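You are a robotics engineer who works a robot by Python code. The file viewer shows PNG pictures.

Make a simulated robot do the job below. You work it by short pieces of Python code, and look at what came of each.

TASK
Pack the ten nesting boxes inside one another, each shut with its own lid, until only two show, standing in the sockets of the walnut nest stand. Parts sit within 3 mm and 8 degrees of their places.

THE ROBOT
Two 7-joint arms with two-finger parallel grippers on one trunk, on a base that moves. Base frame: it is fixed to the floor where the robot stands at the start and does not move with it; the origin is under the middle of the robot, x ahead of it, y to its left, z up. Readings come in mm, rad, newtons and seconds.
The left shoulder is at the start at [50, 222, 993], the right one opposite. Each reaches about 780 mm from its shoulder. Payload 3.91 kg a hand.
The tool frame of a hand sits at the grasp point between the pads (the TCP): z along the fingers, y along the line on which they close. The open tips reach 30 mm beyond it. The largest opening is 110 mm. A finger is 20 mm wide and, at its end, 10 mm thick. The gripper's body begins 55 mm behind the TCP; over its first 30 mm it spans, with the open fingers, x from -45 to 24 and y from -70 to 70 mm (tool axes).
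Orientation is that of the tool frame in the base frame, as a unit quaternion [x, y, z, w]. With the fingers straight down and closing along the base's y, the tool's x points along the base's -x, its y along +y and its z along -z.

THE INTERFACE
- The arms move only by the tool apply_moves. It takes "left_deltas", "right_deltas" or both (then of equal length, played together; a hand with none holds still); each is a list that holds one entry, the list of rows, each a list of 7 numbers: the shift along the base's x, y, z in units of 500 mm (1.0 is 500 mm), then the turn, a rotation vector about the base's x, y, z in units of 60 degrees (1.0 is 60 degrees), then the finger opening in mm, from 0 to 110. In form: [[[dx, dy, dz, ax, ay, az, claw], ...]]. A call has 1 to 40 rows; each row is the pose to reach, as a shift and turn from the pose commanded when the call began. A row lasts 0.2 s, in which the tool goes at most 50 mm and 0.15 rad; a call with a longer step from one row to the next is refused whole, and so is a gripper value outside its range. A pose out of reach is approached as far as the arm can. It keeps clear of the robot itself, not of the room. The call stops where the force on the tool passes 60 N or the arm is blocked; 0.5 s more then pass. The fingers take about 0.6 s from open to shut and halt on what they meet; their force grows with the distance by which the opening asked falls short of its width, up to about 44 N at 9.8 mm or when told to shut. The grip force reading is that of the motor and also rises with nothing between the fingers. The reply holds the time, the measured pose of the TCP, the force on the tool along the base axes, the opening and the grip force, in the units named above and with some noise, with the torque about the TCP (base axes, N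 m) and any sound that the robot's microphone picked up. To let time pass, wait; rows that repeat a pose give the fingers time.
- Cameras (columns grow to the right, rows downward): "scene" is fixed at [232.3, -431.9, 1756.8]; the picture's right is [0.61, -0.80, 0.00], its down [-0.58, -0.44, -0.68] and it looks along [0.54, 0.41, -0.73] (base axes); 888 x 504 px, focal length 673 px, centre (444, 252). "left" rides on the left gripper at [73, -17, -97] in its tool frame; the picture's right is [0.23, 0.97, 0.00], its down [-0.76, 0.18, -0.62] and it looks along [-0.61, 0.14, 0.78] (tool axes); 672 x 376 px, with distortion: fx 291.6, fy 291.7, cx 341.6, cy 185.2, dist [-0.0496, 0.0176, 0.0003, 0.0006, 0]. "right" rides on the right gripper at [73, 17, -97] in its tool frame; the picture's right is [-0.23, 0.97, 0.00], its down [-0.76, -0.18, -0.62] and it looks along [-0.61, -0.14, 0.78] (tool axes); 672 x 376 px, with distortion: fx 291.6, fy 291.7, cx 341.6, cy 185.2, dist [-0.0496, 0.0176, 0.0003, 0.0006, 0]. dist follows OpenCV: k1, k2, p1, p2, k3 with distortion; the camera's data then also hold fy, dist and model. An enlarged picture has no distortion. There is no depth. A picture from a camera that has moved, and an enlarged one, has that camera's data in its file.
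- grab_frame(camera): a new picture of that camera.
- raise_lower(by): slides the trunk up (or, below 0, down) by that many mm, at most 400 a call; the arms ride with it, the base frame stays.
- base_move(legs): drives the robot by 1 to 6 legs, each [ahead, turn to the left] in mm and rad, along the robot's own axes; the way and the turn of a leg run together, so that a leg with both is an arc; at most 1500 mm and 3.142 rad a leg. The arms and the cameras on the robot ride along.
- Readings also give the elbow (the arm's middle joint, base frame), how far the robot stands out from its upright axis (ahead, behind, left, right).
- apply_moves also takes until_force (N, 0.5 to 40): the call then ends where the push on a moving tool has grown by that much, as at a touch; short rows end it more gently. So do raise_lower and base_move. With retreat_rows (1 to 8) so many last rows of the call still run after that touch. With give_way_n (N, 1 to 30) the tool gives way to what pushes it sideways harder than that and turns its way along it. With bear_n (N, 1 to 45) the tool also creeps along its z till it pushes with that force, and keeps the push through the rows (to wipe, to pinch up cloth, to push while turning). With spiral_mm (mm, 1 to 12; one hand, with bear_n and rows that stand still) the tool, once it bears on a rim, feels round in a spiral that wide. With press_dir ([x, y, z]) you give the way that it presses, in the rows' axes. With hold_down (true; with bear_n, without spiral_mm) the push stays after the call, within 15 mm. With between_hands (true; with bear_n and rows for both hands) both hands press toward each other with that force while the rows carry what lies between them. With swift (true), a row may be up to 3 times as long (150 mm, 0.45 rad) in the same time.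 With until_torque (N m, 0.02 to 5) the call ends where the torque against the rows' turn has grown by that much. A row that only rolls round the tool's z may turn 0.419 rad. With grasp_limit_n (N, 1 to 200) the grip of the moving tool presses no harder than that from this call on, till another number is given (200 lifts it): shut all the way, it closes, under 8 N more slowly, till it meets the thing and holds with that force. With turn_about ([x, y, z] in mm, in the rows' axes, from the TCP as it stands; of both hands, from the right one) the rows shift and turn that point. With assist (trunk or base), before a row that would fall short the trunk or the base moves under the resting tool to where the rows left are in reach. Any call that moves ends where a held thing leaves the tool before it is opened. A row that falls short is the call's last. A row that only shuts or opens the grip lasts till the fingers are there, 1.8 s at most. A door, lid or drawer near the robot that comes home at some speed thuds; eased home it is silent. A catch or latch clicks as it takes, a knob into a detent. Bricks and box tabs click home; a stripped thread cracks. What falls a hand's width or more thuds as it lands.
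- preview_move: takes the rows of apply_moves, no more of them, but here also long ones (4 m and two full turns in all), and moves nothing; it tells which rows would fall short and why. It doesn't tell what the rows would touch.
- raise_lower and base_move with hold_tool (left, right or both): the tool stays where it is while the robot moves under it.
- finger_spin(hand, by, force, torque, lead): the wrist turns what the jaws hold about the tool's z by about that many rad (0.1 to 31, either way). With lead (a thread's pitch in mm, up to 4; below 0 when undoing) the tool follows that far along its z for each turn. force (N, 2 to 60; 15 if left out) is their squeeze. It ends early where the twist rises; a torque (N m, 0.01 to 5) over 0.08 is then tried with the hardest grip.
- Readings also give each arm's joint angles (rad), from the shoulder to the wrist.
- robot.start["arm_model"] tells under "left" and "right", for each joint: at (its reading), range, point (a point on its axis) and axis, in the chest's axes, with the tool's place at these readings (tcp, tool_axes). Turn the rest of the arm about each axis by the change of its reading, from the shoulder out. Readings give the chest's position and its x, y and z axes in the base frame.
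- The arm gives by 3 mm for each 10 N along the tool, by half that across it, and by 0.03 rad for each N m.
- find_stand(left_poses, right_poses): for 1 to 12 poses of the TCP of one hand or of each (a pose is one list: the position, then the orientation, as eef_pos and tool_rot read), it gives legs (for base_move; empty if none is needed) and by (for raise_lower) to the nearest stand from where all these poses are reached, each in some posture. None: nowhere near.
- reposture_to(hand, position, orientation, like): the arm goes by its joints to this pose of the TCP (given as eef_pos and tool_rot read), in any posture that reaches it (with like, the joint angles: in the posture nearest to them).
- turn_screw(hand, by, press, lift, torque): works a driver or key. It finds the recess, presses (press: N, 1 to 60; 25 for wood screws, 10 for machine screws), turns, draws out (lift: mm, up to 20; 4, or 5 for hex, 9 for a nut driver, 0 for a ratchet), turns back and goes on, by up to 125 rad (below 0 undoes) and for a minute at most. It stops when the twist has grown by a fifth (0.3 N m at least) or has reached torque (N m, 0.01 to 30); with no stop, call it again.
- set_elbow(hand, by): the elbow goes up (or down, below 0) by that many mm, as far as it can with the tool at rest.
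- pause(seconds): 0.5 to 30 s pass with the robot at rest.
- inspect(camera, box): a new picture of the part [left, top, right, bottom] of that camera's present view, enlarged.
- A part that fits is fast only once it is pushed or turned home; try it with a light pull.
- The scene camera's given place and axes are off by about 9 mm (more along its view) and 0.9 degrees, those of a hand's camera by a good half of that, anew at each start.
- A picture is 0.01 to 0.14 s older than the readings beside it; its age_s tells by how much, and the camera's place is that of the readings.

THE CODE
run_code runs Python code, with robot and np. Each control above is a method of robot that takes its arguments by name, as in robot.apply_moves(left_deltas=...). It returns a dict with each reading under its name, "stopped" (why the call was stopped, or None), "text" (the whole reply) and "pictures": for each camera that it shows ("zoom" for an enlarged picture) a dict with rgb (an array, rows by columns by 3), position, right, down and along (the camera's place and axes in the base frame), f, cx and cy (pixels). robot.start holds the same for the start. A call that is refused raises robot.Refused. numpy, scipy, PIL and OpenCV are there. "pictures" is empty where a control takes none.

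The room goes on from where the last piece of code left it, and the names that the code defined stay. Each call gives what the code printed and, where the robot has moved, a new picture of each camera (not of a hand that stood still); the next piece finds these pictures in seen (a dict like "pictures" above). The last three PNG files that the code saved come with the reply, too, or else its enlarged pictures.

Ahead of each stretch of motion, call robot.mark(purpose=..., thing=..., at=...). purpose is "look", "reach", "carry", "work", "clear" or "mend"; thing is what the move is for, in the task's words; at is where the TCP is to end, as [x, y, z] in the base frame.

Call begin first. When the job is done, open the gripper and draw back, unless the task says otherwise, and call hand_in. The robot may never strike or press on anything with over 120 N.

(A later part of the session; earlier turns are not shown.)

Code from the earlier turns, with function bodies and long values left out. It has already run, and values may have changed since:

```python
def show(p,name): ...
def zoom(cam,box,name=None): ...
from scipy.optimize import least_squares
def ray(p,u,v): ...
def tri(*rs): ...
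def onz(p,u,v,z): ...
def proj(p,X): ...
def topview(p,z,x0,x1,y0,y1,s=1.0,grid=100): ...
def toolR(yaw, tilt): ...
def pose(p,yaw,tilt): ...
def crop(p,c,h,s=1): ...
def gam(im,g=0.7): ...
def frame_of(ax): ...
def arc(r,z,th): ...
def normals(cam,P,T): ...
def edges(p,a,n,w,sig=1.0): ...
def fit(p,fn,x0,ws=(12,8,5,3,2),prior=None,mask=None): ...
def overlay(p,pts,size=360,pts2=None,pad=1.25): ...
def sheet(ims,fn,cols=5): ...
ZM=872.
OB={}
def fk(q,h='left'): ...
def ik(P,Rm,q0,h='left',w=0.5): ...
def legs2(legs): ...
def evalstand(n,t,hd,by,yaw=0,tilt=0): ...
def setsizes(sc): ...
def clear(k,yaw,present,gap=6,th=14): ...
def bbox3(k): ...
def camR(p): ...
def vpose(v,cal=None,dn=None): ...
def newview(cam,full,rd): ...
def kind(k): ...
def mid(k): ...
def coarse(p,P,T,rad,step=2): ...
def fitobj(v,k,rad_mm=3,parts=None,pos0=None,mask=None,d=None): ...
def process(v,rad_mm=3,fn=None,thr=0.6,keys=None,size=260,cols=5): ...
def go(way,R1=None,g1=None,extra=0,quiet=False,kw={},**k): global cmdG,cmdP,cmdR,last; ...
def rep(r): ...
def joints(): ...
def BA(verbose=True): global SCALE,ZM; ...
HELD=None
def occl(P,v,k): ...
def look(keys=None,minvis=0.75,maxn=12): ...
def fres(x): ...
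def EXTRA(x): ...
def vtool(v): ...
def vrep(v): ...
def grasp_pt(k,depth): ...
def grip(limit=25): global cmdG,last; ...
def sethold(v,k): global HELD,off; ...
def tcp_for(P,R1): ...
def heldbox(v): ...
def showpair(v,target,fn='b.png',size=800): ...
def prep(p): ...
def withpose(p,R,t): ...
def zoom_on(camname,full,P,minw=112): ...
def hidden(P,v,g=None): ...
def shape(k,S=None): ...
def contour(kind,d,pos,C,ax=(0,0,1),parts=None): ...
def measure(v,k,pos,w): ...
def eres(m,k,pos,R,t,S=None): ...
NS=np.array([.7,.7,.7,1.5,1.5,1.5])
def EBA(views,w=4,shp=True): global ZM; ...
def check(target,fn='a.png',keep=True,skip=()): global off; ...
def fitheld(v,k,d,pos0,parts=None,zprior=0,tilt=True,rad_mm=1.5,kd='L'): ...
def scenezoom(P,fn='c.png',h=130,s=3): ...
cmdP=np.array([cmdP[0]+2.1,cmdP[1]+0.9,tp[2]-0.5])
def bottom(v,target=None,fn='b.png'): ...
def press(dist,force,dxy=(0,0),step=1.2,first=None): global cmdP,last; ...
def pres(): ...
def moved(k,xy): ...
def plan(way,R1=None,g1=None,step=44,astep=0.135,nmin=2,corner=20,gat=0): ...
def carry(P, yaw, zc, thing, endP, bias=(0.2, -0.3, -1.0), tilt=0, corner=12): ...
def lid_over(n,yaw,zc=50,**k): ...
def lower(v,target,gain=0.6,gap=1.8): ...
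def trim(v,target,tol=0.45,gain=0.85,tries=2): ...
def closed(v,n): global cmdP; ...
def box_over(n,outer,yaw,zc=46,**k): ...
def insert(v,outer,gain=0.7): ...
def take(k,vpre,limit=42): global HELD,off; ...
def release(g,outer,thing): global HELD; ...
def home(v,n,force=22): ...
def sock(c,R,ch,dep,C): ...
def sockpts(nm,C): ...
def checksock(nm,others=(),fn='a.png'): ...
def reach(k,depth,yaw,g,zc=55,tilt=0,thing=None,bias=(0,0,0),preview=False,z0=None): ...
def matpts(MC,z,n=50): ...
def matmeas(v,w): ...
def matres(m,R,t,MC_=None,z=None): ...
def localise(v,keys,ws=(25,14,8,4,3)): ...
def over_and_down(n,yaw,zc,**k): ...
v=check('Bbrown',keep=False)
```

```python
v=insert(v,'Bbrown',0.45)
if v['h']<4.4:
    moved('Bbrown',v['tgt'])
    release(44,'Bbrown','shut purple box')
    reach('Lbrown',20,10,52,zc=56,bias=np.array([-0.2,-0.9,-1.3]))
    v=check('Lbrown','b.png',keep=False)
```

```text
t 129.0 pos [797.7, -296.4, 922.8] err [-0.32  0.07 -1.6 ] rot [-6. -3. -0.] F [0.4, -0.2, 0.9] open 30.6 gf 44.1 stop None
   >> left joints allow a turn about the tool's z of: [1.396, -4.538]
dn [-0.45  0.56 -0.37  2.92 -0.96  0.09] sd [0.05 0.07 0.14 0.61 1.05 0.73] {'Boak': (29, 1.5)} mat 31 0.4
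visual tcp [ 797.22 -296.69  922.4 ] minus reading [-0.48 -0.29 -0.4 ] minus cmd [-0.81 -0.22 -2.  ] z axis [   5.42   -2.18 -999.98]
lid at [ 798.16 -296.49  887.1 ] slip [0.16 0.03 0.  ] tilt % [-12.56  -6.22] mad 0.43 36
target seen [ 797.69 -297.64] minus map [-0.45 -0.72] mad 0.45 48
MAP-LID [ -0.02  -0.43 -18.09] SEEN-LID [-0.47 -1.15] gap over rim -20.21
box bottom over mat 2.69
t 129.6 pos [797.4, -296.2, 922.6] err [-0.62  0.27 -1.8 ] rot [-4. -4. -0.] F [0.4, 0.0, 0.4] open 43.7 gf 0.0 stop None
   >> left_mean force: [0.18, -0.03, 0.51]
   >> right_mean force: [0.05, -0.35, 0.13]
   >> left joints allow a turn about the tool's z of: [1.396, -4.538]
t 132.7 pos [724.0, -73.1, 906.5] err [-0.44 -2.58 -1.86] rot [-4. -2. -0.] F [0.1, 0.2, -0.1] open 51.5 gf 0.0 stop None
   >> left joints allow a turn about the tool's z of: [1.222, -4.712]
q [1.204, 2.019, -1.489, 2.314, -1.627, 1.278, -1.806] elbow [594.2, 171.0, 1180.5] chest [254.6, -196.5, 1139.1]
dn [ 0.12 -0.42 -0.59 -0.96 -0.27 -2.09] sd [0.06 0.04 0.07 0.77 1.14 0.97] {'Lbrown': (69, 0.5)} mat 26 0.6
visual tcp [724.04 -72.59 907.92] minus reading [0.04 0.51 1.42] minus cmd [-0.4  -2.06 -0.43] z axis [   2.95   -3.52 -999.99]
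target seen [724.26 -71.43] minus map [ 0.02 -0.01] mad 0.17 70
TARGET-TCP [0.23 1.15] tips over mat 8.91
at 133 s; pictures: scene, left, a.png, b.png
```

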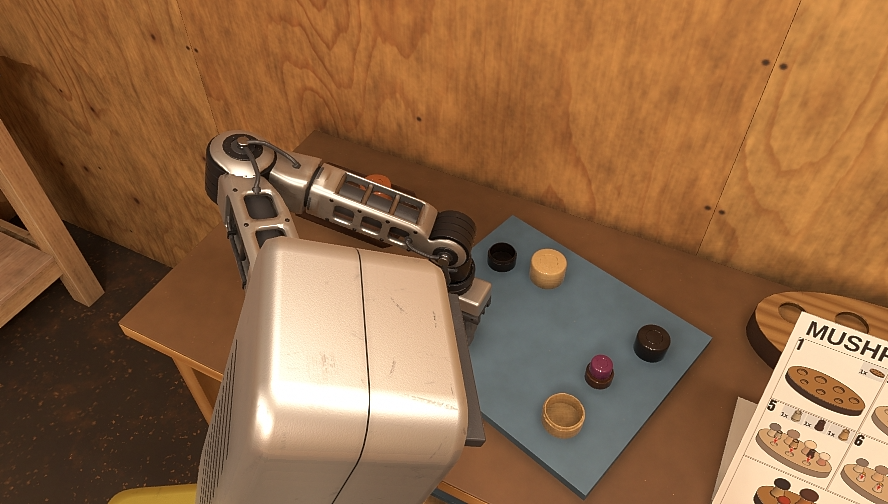

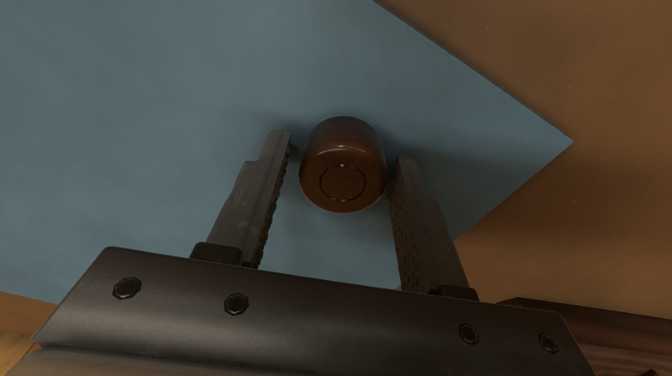

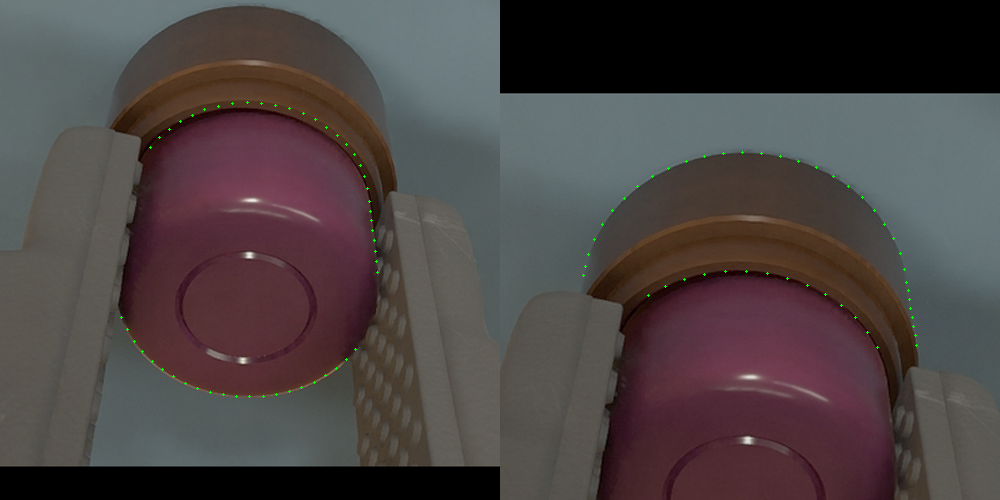

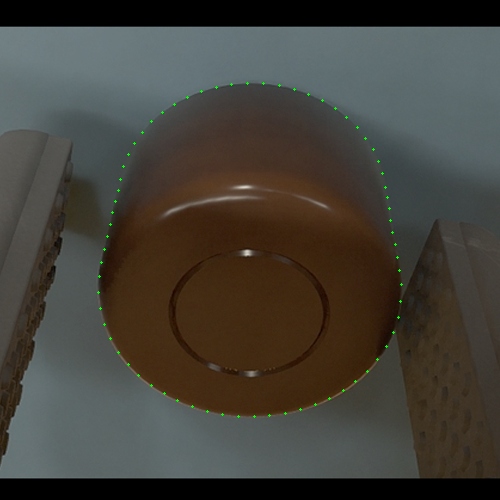

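```python
def localise(v,keys,ws=(25,14,8,4,3)):
    free=[k for k in v['z'] if k not in keys and k[0]=='B' and not OB[k].get('gone')]
    allk=list(keys)+free; x=np.r_[v['dn'],np.zeros(2*len(free))]
    def ps(k,x): return OB[k]['pos']+(np.r_[x[6+2*free.index(k):8+2*free.index(k)],0] if k in free else 0)
    for w in ws:
        M={k:measure(v,k,ps(k,x),w) for k in allk}; c=max(2,w/3); mm=matmeas(v,max(2,w//5))
        def res(x):
            R,t=vpose(v,dn=x[:6]); r=np.concatenate([eres(M[k],k,ps(k,x),R,t) for k in allk]+[matres(mm,R,t)])
            r=np.sign(r)*c*np.sqrt(2*(np.sqrt(1+(r/c)**2)-1) if w>10 else np.log1p((r/c)**2))
            return np.r_[r,2.5*x[:6]/NS,x[6:]]
        s=least_squares(res,x,jac='3-point'); x=s.x; v['dn']=x[:6].copy()
    R,t=vpose(v); sd=2*np.sqrt(np.diag(np.linalg.inv(s.jac.T@s.jac)))[:6]; mr=matres(mm,R,t)
    print('dn',v['dn'],'sd',sd,{k:(int(M[k]['ok'].sum()),round(float(np.median(np.abs(eres(M[k],k,ps(k,x),R,t)))),1)) for k in allk if M[k]['ok'].any()},'mat',len(mr),np.median(np.abs(mr)).round(1) if len(mr) else '')
    v['use']={k:OB[k].get('id',k) for k in keys}
def over_and_down(n,yaw,zc,**k):
    lid_over(n,yaw,zc=zc,**k); t='B'+n
    v=check(t,keep=False,skip=[t]); sh=np.linalg.norm(v['tgt']-OB[t]['pos'][:2])
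    if sh<1.0:
        moved(t,v['tgt'])
        if np.linalg.norm(v['tgt']-v['lid'][:2])<2.5:
            lower(v,t,0.55,gap=2.2); v=check(t,keep=False,skip=[t])
    return v
take('Lbrown',v,42)
v=over_and_down('brown',10,50,bias=(-0.6,-0.4,-1.6))
```

```text
t 133.8 pos [724.1, -73.1, 906.4] err [-0.34 -2.58 -1.96] rot [-4. -2. -0.] F [0.5, 0.3, 0.4] open 40.1 gf 43.9 stop None
   >> left_mean force: [0.03, -0.04, 0.15]
   >> right_mean force: [-0.16, -0.17, -0.16]
   >> left joints allow a turn about the tool's z of: [1.222, -4.712]
visual tcp [724.04 -72.59 907.92] minus reading [0.04 0.51 1.42] minus cmd [-0.4  -2.06 -0.43] z axis [   2.95   -3.52 -999.99]
held Lbrown in tool [-0.59  0.09 38.91] moved [ 0.48 -1.11  0.  ] tilt fit [0.62 1.21] mad 0.38 53
free z check [-0.18 -0.09  0.34]
t 136.8 pos [796.8, -299.9, 952.4] err [-0.93 -2.47 -2.67] rot [-4. -2. -0.] F [0.8, 0.4, 0.3] open 40.1 gf 44.1 stop None
   >> left joints allow a turn about the tool's z of: [1.396, -4.538]
q [1.304, 1.145, -1.211, 1.773, -1.66, 1.702, -1.513] elbow [741.8, -15.9, 1105.7] chest [255.6, -197.1, 1136.5]
dn [-0.08  0.79  0.15  0.98 -0.46 -0.02] sd [0.46 0.16 0.19 0.7  0.91 0.68] {'Bbrown': (58, 0.7)} mat 48 0.2
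visual tcp [ 797.04 -298.46  953.45] minus reading [0.24 1.44 1.05] minus cmd [-0.69 -1.04 -1.62] z axis [   3.09   -2.33 -999.99]
lid at [ 797.75 -298.26  914.54] slip [0.03 0.1  0.  ] tilt % [-0.72 -0.06] mad 0.58 46
target seen [ 798.27 -296.79] minus map [0.58 0.86] mad 0.31 58
MAP-LID [ -0.06   0.62 -45.52] SEEN-LID [0.52 1.48] gap over rim 22.62
at 137 s; pictures: scene, left, a.png
```

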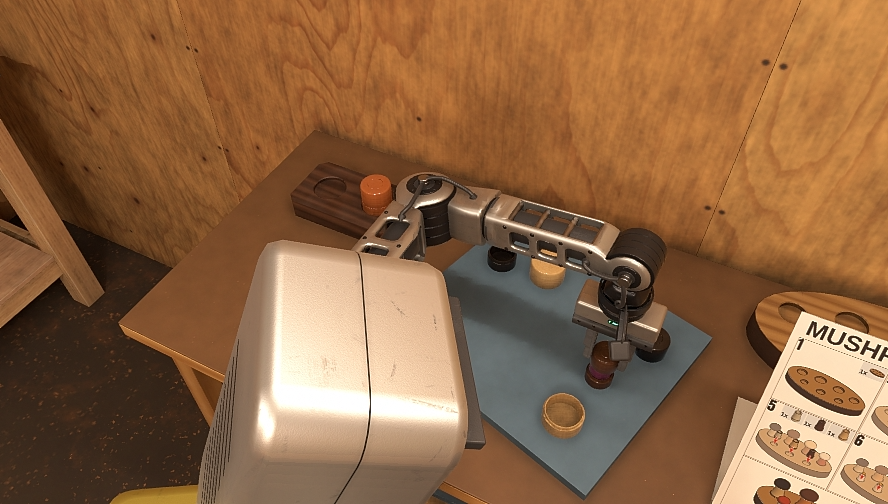

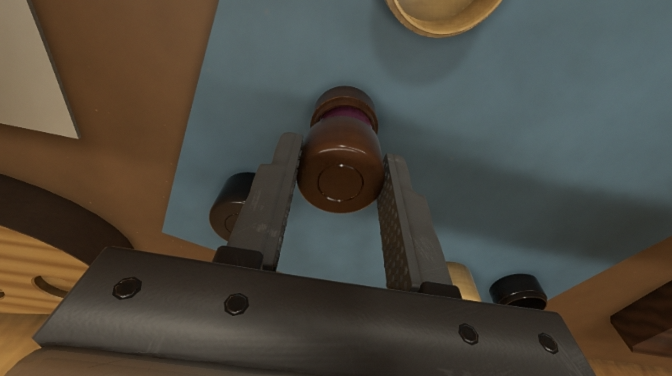

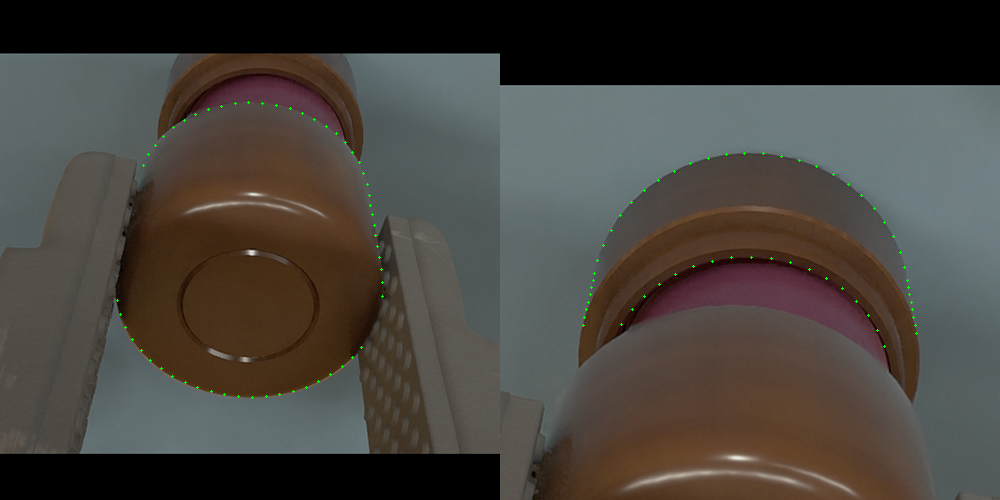

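```python
def trim(v,target,tol=0.45,gain=0.85,tries=2):
    for i in range(tries):
        d=v['tgt']-v['lid'][:2]
        if np.linalg.norm(d)<=tol: break
        gap=v['lid'][2]-ZM-OB[target]['H']
        go([cmdP+[d[0]*gain,d[1]*gain,-max(0,gap-1.6)]],nmin=2); v=check(target,keep=False,skip=[target])
    return v,np.linalg.norm(v['tgt']-v['lid'][:2])
moved('Bbrown',v['tgt'])
lower(v,'Bbrown',0.7,gap=2.2); v=check('Bbrown',keep=False,skip=['Bbrown'])
v,e=trim(v,'Bbrown',tol=0.65,tries=1,gain=0.7)
if e<0.65: v,r=home(v,'brown',22)
```

```text
t 138.0 pos [799.7, -298.0, 932.1] err [ 1.61 -1.61 -2.55] rot [-4. -2. -0.] F [0.8, 0.2, 0.1] open 40.1 gf 44.3 stop None
   >> left joints allow a turn about the tool's z of: [1.396, -4.538]
dn [ 0.12  1.01  0.23 -0.21  0.01 -0.37] sd [0.54 0.17 0.24 0.88 1.12 0.74] {'Bbrown': (36, 0.3)} mat 37 0.3
visual tcp [ 798.93 -297.16  933.59] minus reading [-0.77  0.84  1.49] minus cmd [ 0.84 -0.77 -1.05] z axis [   2.84   -1.44 -999.99]
lid at [ 799.57 -297.06  894.68] slip [-0.03 -0.03  0.  ] tilt % [1.57 1.05] mad 0.68 52
target seen [ 798.1  -296.92] minus map [-0.17 -0.13] mad 0.13 39
MAP-LID [ -1.31   0.28 -25.67] SEEN-LID [-1.48  0.15] gap over rim 2.77
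t 138.5 pos [797.2, -297.8, 931.4] err [ 0.14 -1.51 -2.08] rot [-4. -2. -0.] F [0.9, -0.2, 0.2] open 40.1 gf 44.1 stop None
   >> left joints allow a turn about the tool's z of: [1.396, -4.538]
dn [-0.02 -0.22  0.6  -0.37  0.29  0.16] sd [0.54 0.17 0.23 0.86 1.11 0.74] {'Bbrown': (35, 0.3)} mat 38 0.3
visual tcp [ 797.34 -296.98  932.62] minus reading [0.14 0.82 1.22] minus cmd [ 0.28 -0.69 -0.86] z axis [   3.53   -2.16 -999.99]
lid at [ 798.02 -296.89  893.71] slip [-0.02 -0.01  0.  ] tilt % [1.95 1.36] mad 0.66 55
target seen [ 798.25 -296.79] minus map [-0.02 -0.01] mad 0.14 36
MAP-LID [  0.25   0.11 -24.7 ] SEEN-LID [0.23 0.1 ] gap over rim 1.79
t 141.8 pos [798.0, -299.0, 924.9] err [ 0.81 -2.77 -0.8 ] rot [-4. -4. -0.] F [-0.6, 0.0, 3.0] open 40.1 gf 43.9 stop stopped in row 14 (left hand): the force on the tool changed by as much as was asked; the commanded pose now lies on the row's line, as far along as the tool got
   >> left joints allow a turn about the tool's z of: [1.396, -4.538]
   >> heard: snap
   >> stopped in row 14 (left hand): the force on the tool changed by as much as was asked; the commanded pose now lies on the row's line, as far along as the tool got
dn [ 0.55 -0.85 -1.23  2.17 -0.85  1.68] sd [0.05 0.07 0.13 0.57 1.04 0.7 ] {'Boak': (30, 2.1), 'Bbrown': (31, 0.6)} mat 33 0.5
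visual tcp [ 798.05 -298.51  924.6 ] minus reading [ 0.05  0.49 -0.3 ] minus cmd [ 0.86 -2.28 -1.1 ] z axis [   6.5    -0.19 -999.98]
lid at [ 798.92 -298.32  885.69] slip [0.05 0.   0.  ] tilt % [0.89 0.52] mad 0.48 52
target seen [ 798.13 -298.65] minus map [-0.13 -1.86] mad 0.27 31
MAP-LID [ -0.65   1.54 -16.68] SEEN-LID [-0.79 -0.33] gap over rim -6.22
at 142 s; pictures: scene, left, a.png, b.png
```

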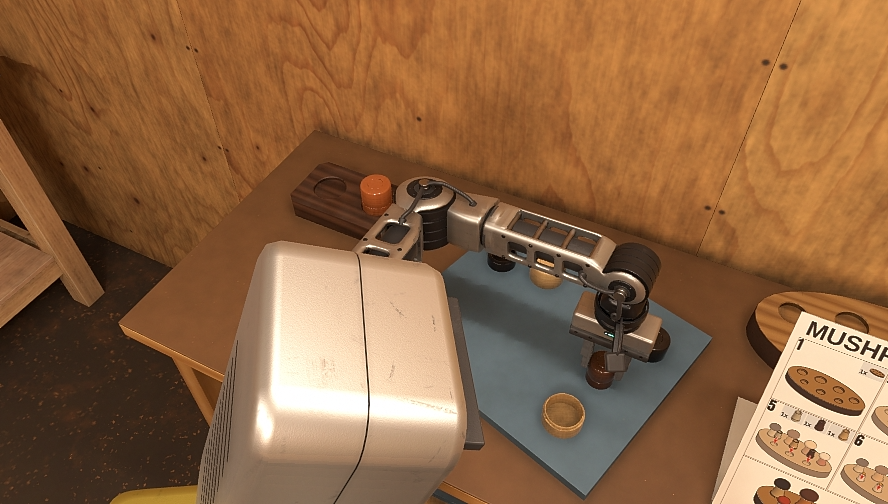

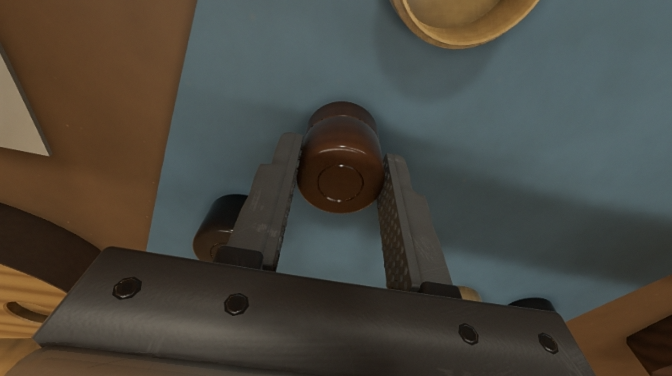

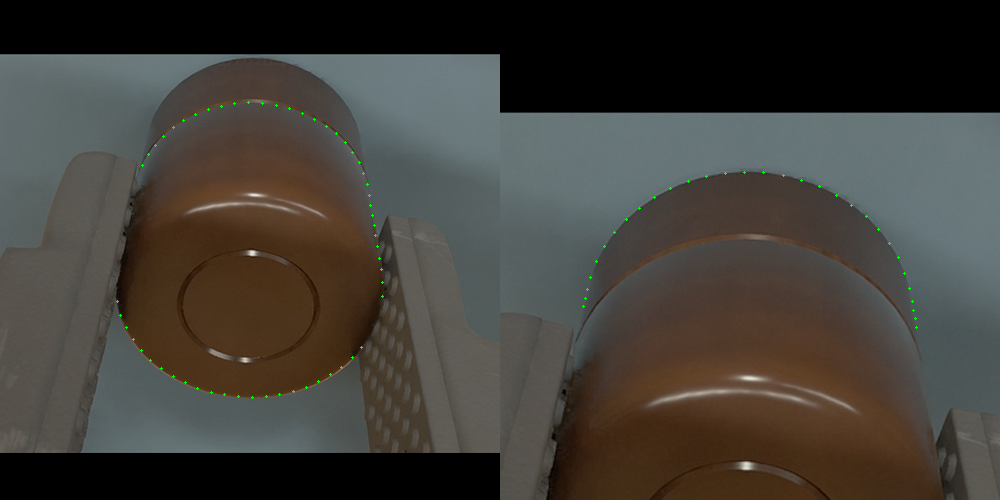

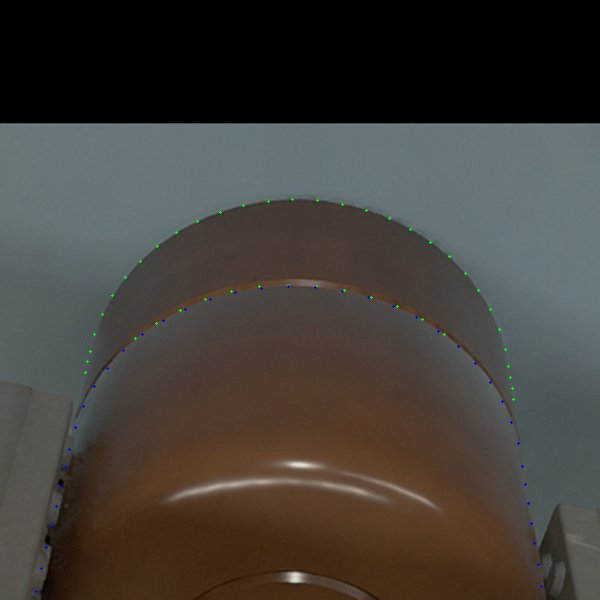

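```python
o0=HELD['off'].copy(); closed(v,'brown'); HELD['off']=o0; cmdP[2]+=1.0
box_over('brown','black',12,zc=55,bias=(0,-0.9,-1.2))
v=check('Bblack',keep=False); bottom(v,'Bblack')
```

```text
lid in tool [-0.59  0.09 38.91] -> [-0.03 -0.05 37.69] mad 0.79 38 lid-body [0.21 0.09]
t 145.1 pos [905.9, -50.1, 953.0] err [-0.17 -2.12 -2.93] rot [-4. -4.  5.] F [0.4, 0.1, -0.7] open 40.1 gf 44.4 stop None
   >> left joints allow a turn about the tool's z of: [0.698, -5.236]
q [1.162, 1.691, -1.19, 1.518, -1.522, 1.545, -2.239] elbow [666.5, 115.8, 1146.2] chest [255.6, -197.1, 1136.5]
dn [-0.38 -0.19 -0.69 -0.16 -1.15  1.  ] sd [0.05 0.06 0.07 0.69 0.73 0.53] {'Bblack': (64, 0.4), 'Loak': (70, 0.7)} mat 48 0.5
visual tcp [905.99 -49.49 954.52] minus reading [0.09 0.61 1.52] minus cmd [-0.07 -1.52 -1.41] z axis [   2.68   -3.26 -999.99]
lid at [906.77 -49.35 915.61] slip [0.11 0.06 0.  ] tilt % [1.25 0.36] mad 0.5 55
target seen [906.62 -48.66] minus map [-0.    0.01] mad 0.13 61
MAP-LID [ -0.14   0.68 -46.6 ] SEEN-LID [-0.14  0.69] gap over rim 3.29
box bottom [906.27 -49.64 897.71] minus lid [-0.49 -0.29] mad 0.1 24
MAP-BOTTOM [  0.35   0.97 -28.7 ]
at 145 s; pictures: scene, left, a.png, b.png
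```

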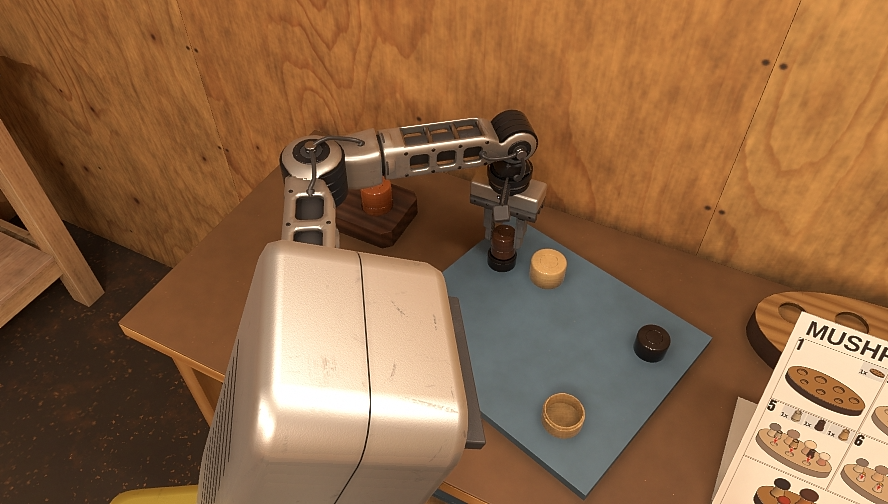

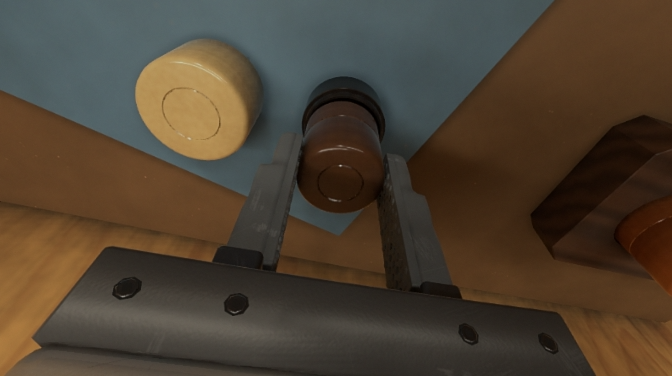

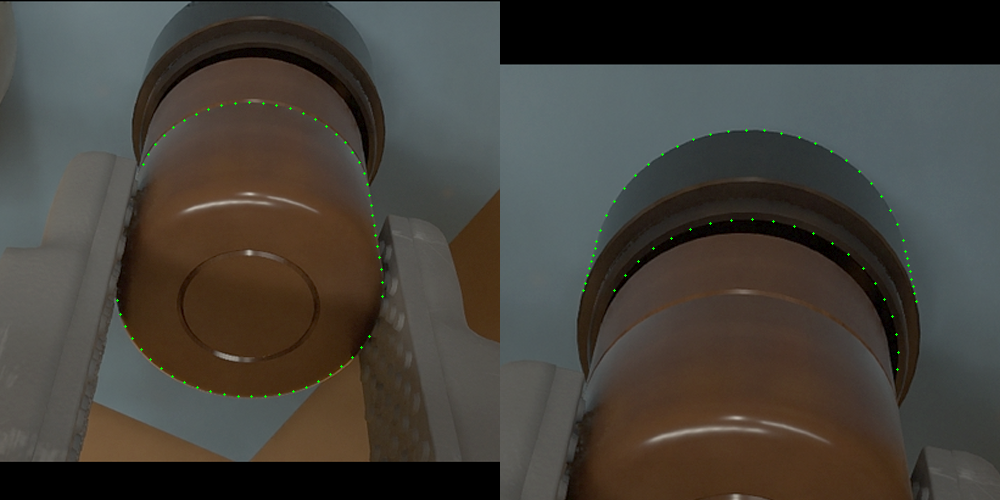

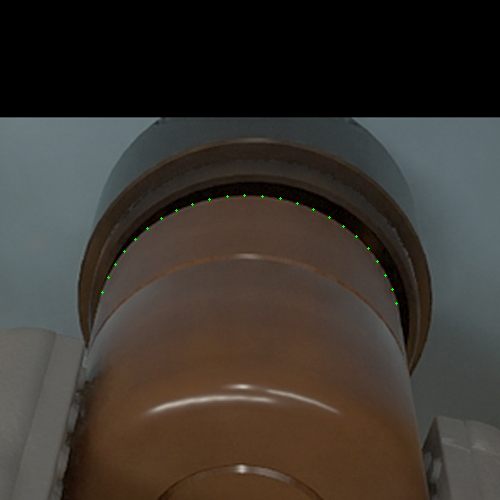

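```python
v=insert(v,'Bblack',0.6)
if v['h']<4.4:
    moved('Bblack',v['tgt'])
    release(53,'Bblack','shut brown box')
    reach('Lblack',25,12,62,zc=66,bias=np.array([-0.2,-0.8,-1.3]))
    v=check('Lblack','b.png',keep=False)
```

```text
t 147.3 pos [907.3, -49.5, 928.6] err [ 1.17 -2.03 -1.64] rot [-2. -2.  3.] F [0.4, 0.8, -0.4] open 40.1 gf 44.6 stop None
   >> left joints allow a turn about the tool's z of: [0.698, -5.236]
dn [-0.24 -0.47  1.13 -0.32 -1.91 -0.32] sd [0.08 0.06 0.06 0.69 0.7  0.75] {'Loak': (70, 0.7), 'Bblack': (55, 0.4)} mat 46 0.4
visual tcp [906.62 -48.78 929.25] minus reading [-0.68  0.72  0.65] minus cmd [ 0.49 -1.31 -0.99] z axis [    1.55    -2.31 -1000.  ]
lid at [907.49 -48.37 890.34] slip [0.25 0.3  0.  ] tilt % [ 0.53 -0.89] mad 0.61 42
target seen [906.68 -48.08] minus map [0.05 0.59] mad 0.13 55
MAP-LID [ -0.86  -0.3  -21.33] SEEN-LID [-0.81  0.29] gap over rim -21.98
box bottom over mat 3.42
t 147.9 pos [907.3, -49.4, 928.7] err [ 1.17 -1.93 -1.54] rot [-2. -2.  3.] F [-0.2, -1.0, -0.2] open 52.8 gf 0.1 stop None
   >> left_mean force: [-0.14, -0.19, -0.73]
   >> right_mean force: [0.2, -0.25, 0.11]
   >> left joints allow a turn about the tool's z of: [0.698, -5.236]
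t 151.4 pos [893.4, -337.8, 908.0] err [-0.14 -2.01 -0.86] rot [-4. -4.  5.] F [0.5, 0.0, -0.4] open 61.7 gf 0.1 stop None
   >> left joints allow a turn about the tool's z of: [1.047, -4.887]
q [1.297, 0.906, -1.237, 1.21, -1.77, 1.614, -1.808] elbow [751.3, -86.4, 1087.6] chest [255.4, -197.5, 1134.7]
dn [0.07 0.1  0.34 0.99 1.3  0.03] sd [0.06 0.03 0.08 0.3  0.89 0.3 ] {'Lblack': (70, 1.3), 'Loak': (36, 0.7), 'Bblack': (22, 4.3)} mat 25 2.6
visual tcp [ 892.92 -336.84  908.73] minus reading [-0.48  0.96  0.73] minus cmd [-0.61 -1.05 -0.13] z axis [    2.6     -1.65 -1000.  ]
target seen [ 893.33 -336.51] minus map [-0.    0.08] mad 0.4 70
TARGET-TCP [0.41 0.33] tips over mat 9.72
at 151 s; pictures: scene, left, a.png, b.png
```

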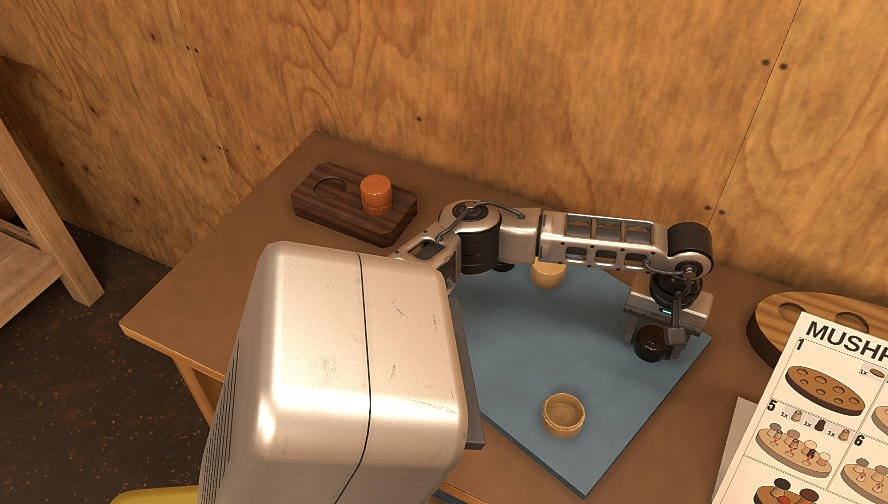

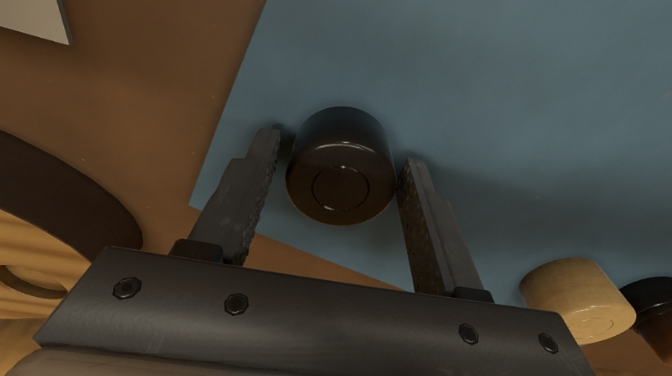

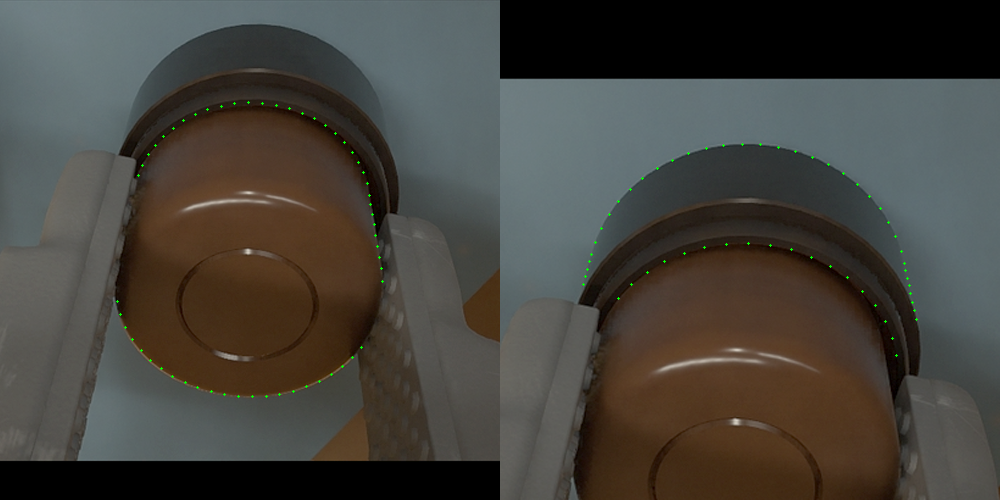

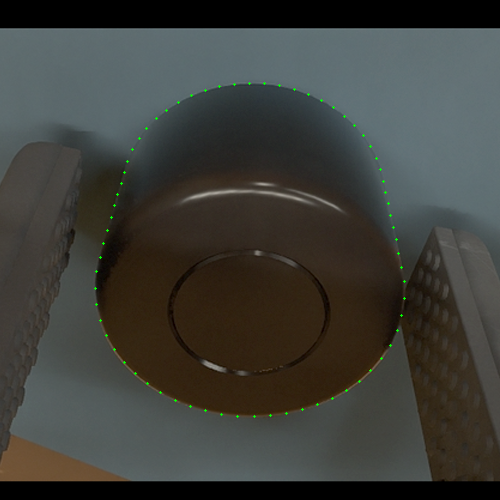

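```python
take('Lblack',v,42)
v=over_and_down('black',12,60,bias=(0.1,-1.3,-1.2))
```

```text
t 152.4 pos [893.3, -337.9, 907.7] err [-0.24 -2.11 -1.16] rot [-4. -4.  5.] F [-0.3, 0.2, -0.3] open 49.4 gf 44.2 stop None
   >> left_mean force: [-0.22, 0.01, -0.26]
   >> right_mean force: [-0.05, 0.17, -0.05]
   >> left joints allow a turn about the tool's z of: [1.047, -4.887]
visual tcp [ 892.92 -336.84  908.73] minus reading [-0.48  0.96  0.73] minus cmd [-0.61 -1.05 -0.13] z axis [    2.6     -1.65 -1000.  ]
held Lblack in tool [-0.66  0.06 39.72] moved [ 0.32 -0.12  0.  ] tilt fit [-0.37  1.11] mad 0.16 54
free z check [-0.   -0.    0.01]
t 156.1 pos [907.0, -47.7, 961.6] err [ 1.05 -0.73 -1.88] rot [-4. -2.  5.] F [-0.6, 0.0, -0.4] open 49.4 gf 43.8 stop None
   >> left joints allow a turn about the tool's z of: [0.698, -5.236]
q [1.197, 1.691, -1.194, 1.513, -1.527, 1.574, -2.246] elbow [669.1, 120.9, 1146.5] chest [255.4, -197.5, 1134.7]
dn [-0.02  0.98 -1.42 -0.22 -1.84  1.49] sd [0.11 0.09 0.09 0.82 0.86 0.89] {'Loak': (70, 0.7), 'Bblack': (61, 0.7)} mat 35 0.6
visual tcp [906.52 -47.4  962.11] minus reading [-0.48  0.3   0.51] minus cmd [ 0.57 -0.43 -1.37] z axis [   3.19   -2.53 -999.99]
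lid at [907.19 -47.33 922.39] slip [-0.09 -0.03  0.  ] tilt % [2.05 0.18] mad 0.27 57
target seen [906.65 -48.1 ] minus map [-0.03 -0.02] mad 0.21 60
MAP-LID [ -0.51  -0.75 -53.38] SEEN-LID [-0.54 -0.77] gap over rim 27.97
t 157.8 pos [905.6, -48.7, 937.3] err [-0.05 -1.3  -0.41] rot [-4. -2.  5.] F [-0.1, 0.2, -0.2] open 49.4 gf 44.0 stop None
   >> left joints allow a turn about the tool's z of: [0.698, -5.236]
dn [-0.5  -0.88  1.52 -1.61 -1.27  0.11] sd [0.09 0.07 0.07 0.73 0.74 0.77] {'Loak': (70, 0.7), 'Bblack': (36, 0.4)} mat 44 0.3
visual tcp [906.55 -47.4  937.31] minus reading [0.95 1.3  0.01] minus cmd [ 0.9 -0.  -0.4] z axis [   2.9    -2.56 -999.99]
lid at [907.29 -47.37 897.59] slip [-0.   -0.07  0.  ] tilt % [ 1.15 -0.33] mad 0.26 55
target seen [906.68 -48.07] minus map [0.04 0.03] mad 0.16 39
MAP-LID [ -0.65  -0.73 -28.58] SEEN-LID [-0.61 -0.7 ] gap over rim 3.17
at 158 s; pictures: scene, left, a.png
```

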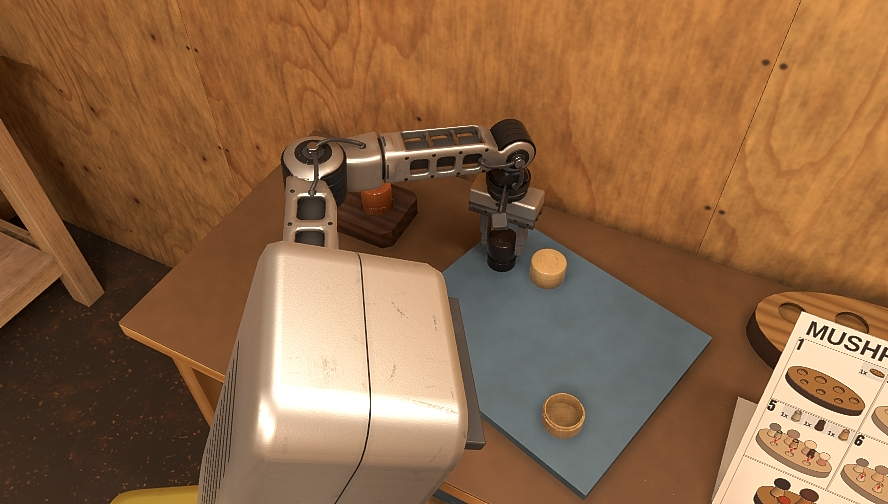

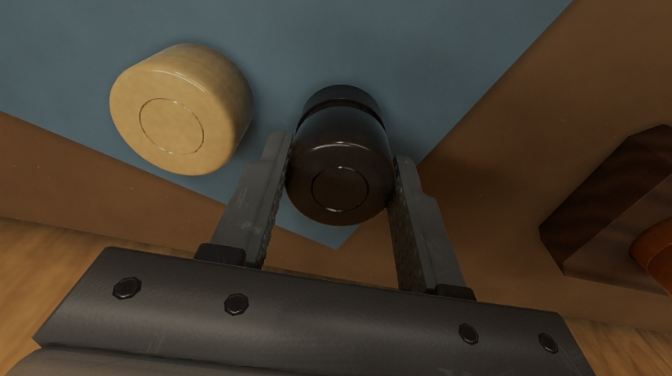

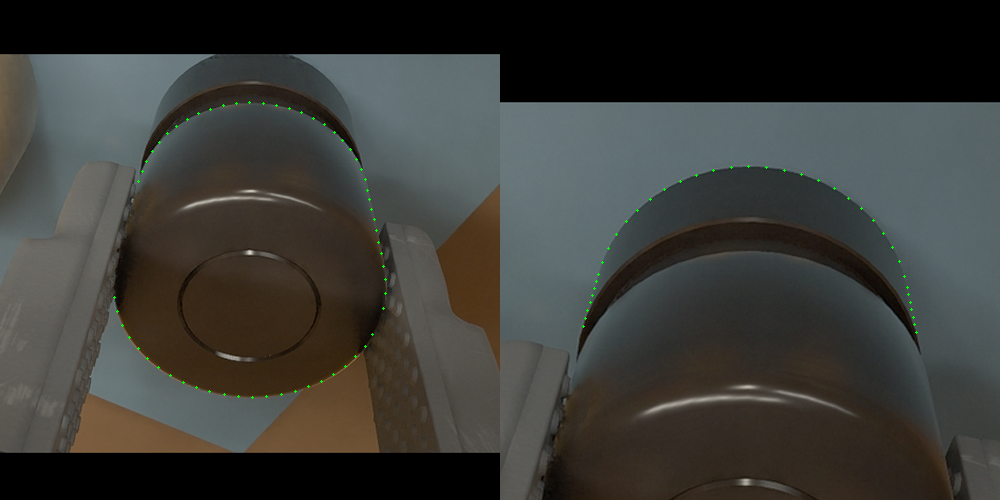

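```python
v,e=trim(v,'Bblack',tol=0.65,tries=1,gain=0.6)
if e<0.65: v,r=home(v,'black',22)
```

```text
t 158.4 pos [906.8, -49.5, 935.2] err [ 1.52 -1.68 -0.94] rot [-4. -4.  5.] F [-0.1, -0.7, 0.2] open 49.4 gf 44.2 stop None
   >> left joints allow a turn about the tool's z of: [0.698, -5.236]
dn [ 0.25  0.67  0.65 -0.38  0.04 -0.42] sd [0.09 0.07 0.07 0.74 0.72 0.77] {'Loak': (66, 0.7), 'Bblack': (35, 0.4)} mat 45 0.2
visual tcp [906.32 -48.75 935.56] minus reading [-0.48  0.75  0.36] minus cmd [ 1.04 -0.93 -0.58] z axis [   4.02   -2.7  -999.99]
lid at [907.11 -48.69 895.84] slip [-0.01 -0.03  0.  ] tilt % [ 1.03 -0.44] mad 0.26 53
target seen [906.67 -48.06] minus map [0.02 0.04] mad 0.15 37
MAP-LID [ -0.46   0.59 -26.83] SEEN-LID [-0.44  0.63] gap over rim 1.42
at 158 s; pictures: scene, a.png
```

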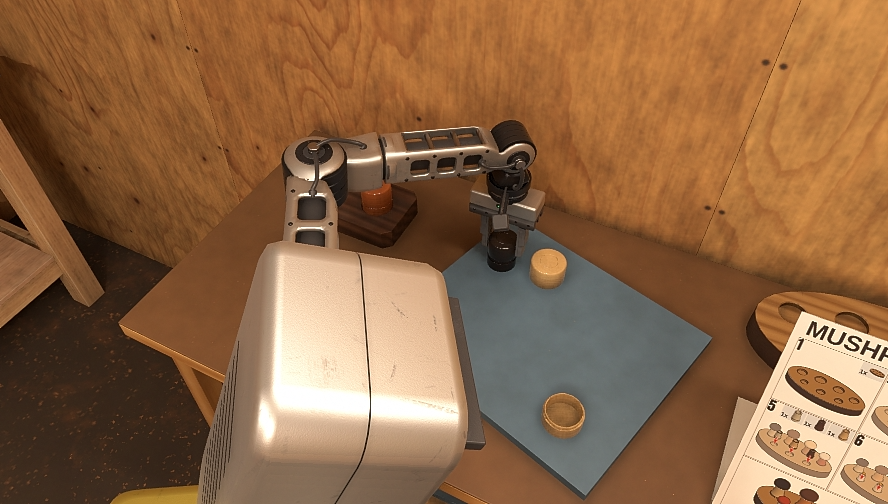

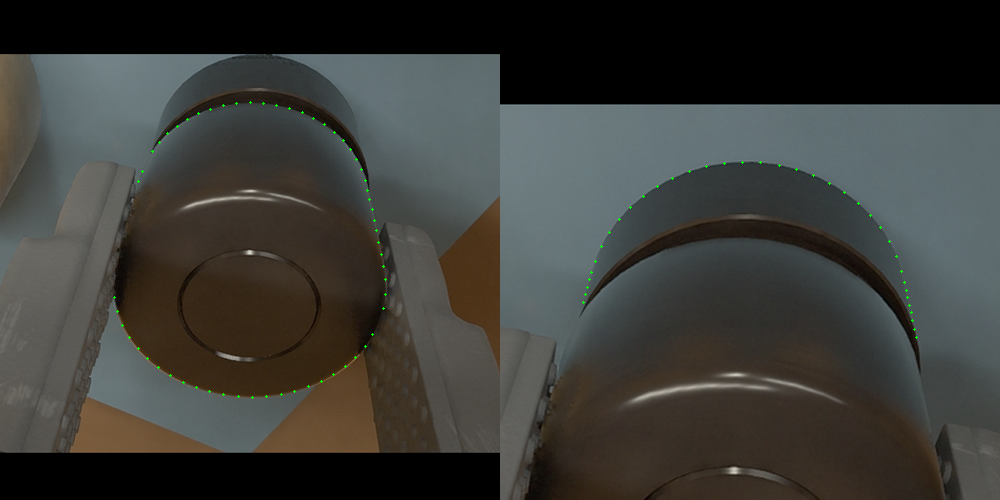

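```python
v,r=home(v,'black',22)
```

```text
t 161.8 pos [905.8, -48.4, 927.7] err [ 0.78 -0.96 -0.8 ] rot [-3. -8.  5.] F [-0.1, 0.8, 1.9] open 49.4 gf 44.5 stop stopped in row 15 (left hand): the force on the tool changed by as much as was asked; the commanded pose now lies on the row's line, as far along as the tool got
   >> left joints allow a turn about the tool's z of: [0.698, -5.236]
   >> heard: snap
   >> stopped in row 15 (left hand): the force on the tool changed by as much as was asked; the commanded pose now lies on the row's line, as far along as the tool got
dn [-1.12 -0.04  0.77 -0.81 -0.71 -0.25] sd [0.08 0.06 0.06 0.7  0.71 0.75] {'Loak': (70, 0.7), 'Bblack': (30, 0.3)} mat 46 0.3
visual tcp [906.03 -48.53 928.39] minus reading [ 0.23 -0.13  0.69] minus cmd [ 1.01 -1.09 -0.11] z axis [   7.49   -2.48 -999.97]
lid at [907.21 -48.29 888.67] slip [0.25 0.14 0.  ] tilt % [1.71 0.27] mad 1.06 30
target seen [906.49 -48.56] minus map [-0.16 -0.46] mad 0.11 33
MAP-LID [ -0.56   0.19 -19.66] SEEN-LID [-0.72 -0.27] gap over rim -5.74
at 162 s; pictures: scene, left, a.png, b.png
```

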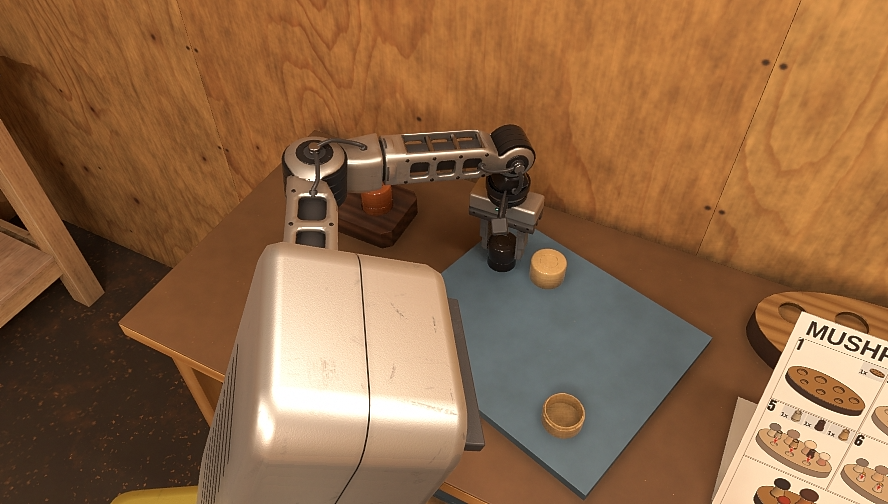

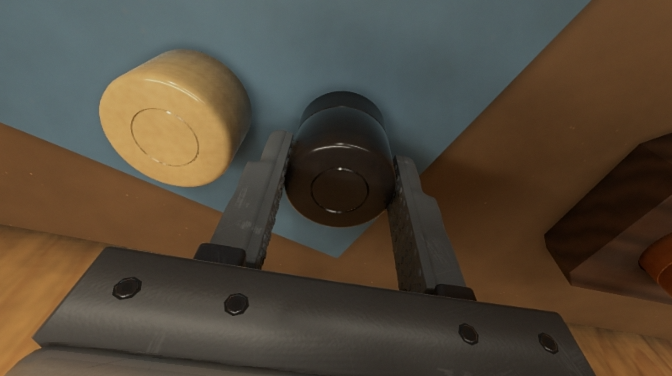

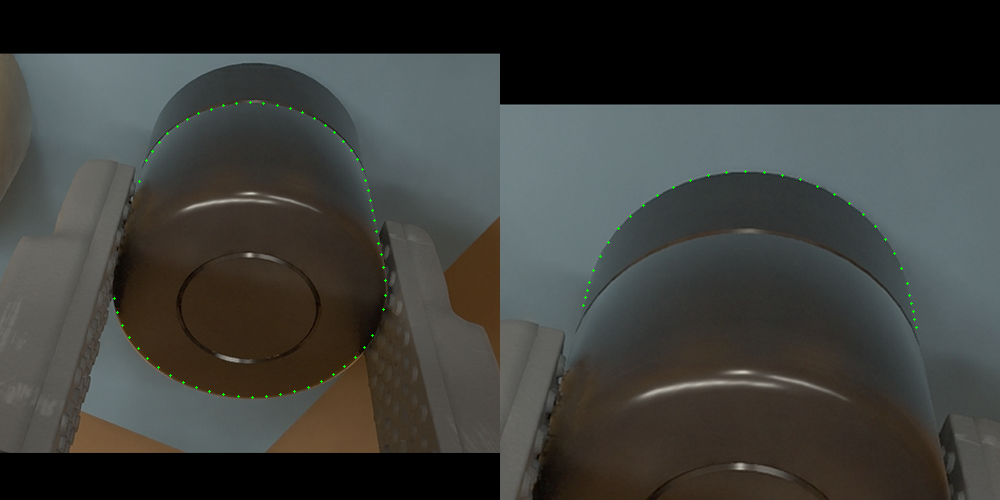

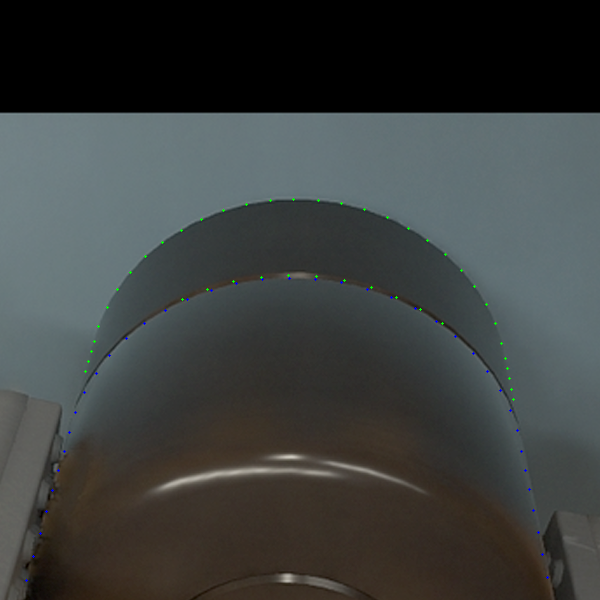

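```python
closed(v,'black')
box_over('black','oak',12,zc=53,bias=(0,-0.9,-1.2))
v=check('Boak',keep=False); bottom(v,'Boak')
```

```text
lid in tool [-0.66  0.06 39.72] -> [-0.62  0.07 38.98] mad 0.23 51 lid-body [0.42 0.13]
t 165.9 pos [703.8, -289.8, 959.1] err [ 0.37 -2.29 -1.9 ] rot [-3. -6.  5.] F [0.9, -0.1, -1.0] open 49.4 gf 43.6 stop None
   >> left joints allow a turn about the tool's z of: [1.745, -4.189]
q [1.234, 1.175, -1.131, 2.129, -1.62, 1.744, -1.157] elbow [739.8, -5.9, 1101.6] chest [255.4, -197.5, 1134.8]
dn [ 0.75  0.8   0.49  1.34 -0.77  0.32] sd [0.07 0.04 0.09 0.36 0.93 0.31] {'Boak': (63, 0.7)} mat 89 0.3
visual tcp [ 703.7  -289.01  959.76] minus reading [-0.1   0.79  0.66] minus cmd [ 0.27 -1.5  -1.24] z axis [   4.63   -1.9  -999.99]
lid at [ 704.49 -288.92  920.79] slip [ 0.03 -0.04  0.  ] tilt % [1.76 0.41] mad 0.29 48
target seen [ 703.98 -288.2 ] minus map [-0.04  0.02] mad 0.19 59
MAP-LID [ -0.48   0.71 -51.77] SEEN-LID [-0.52  0.72] gap over rim 3.46
box bottom [ 703.9  -289.    900.38] minus lid [-0.6  -0.08] mad 0.1 24
MAP-BOTTOM [  0.12   0.79 -31.37]
at 166 s; pictures: scene, left, a.png, b.png
```

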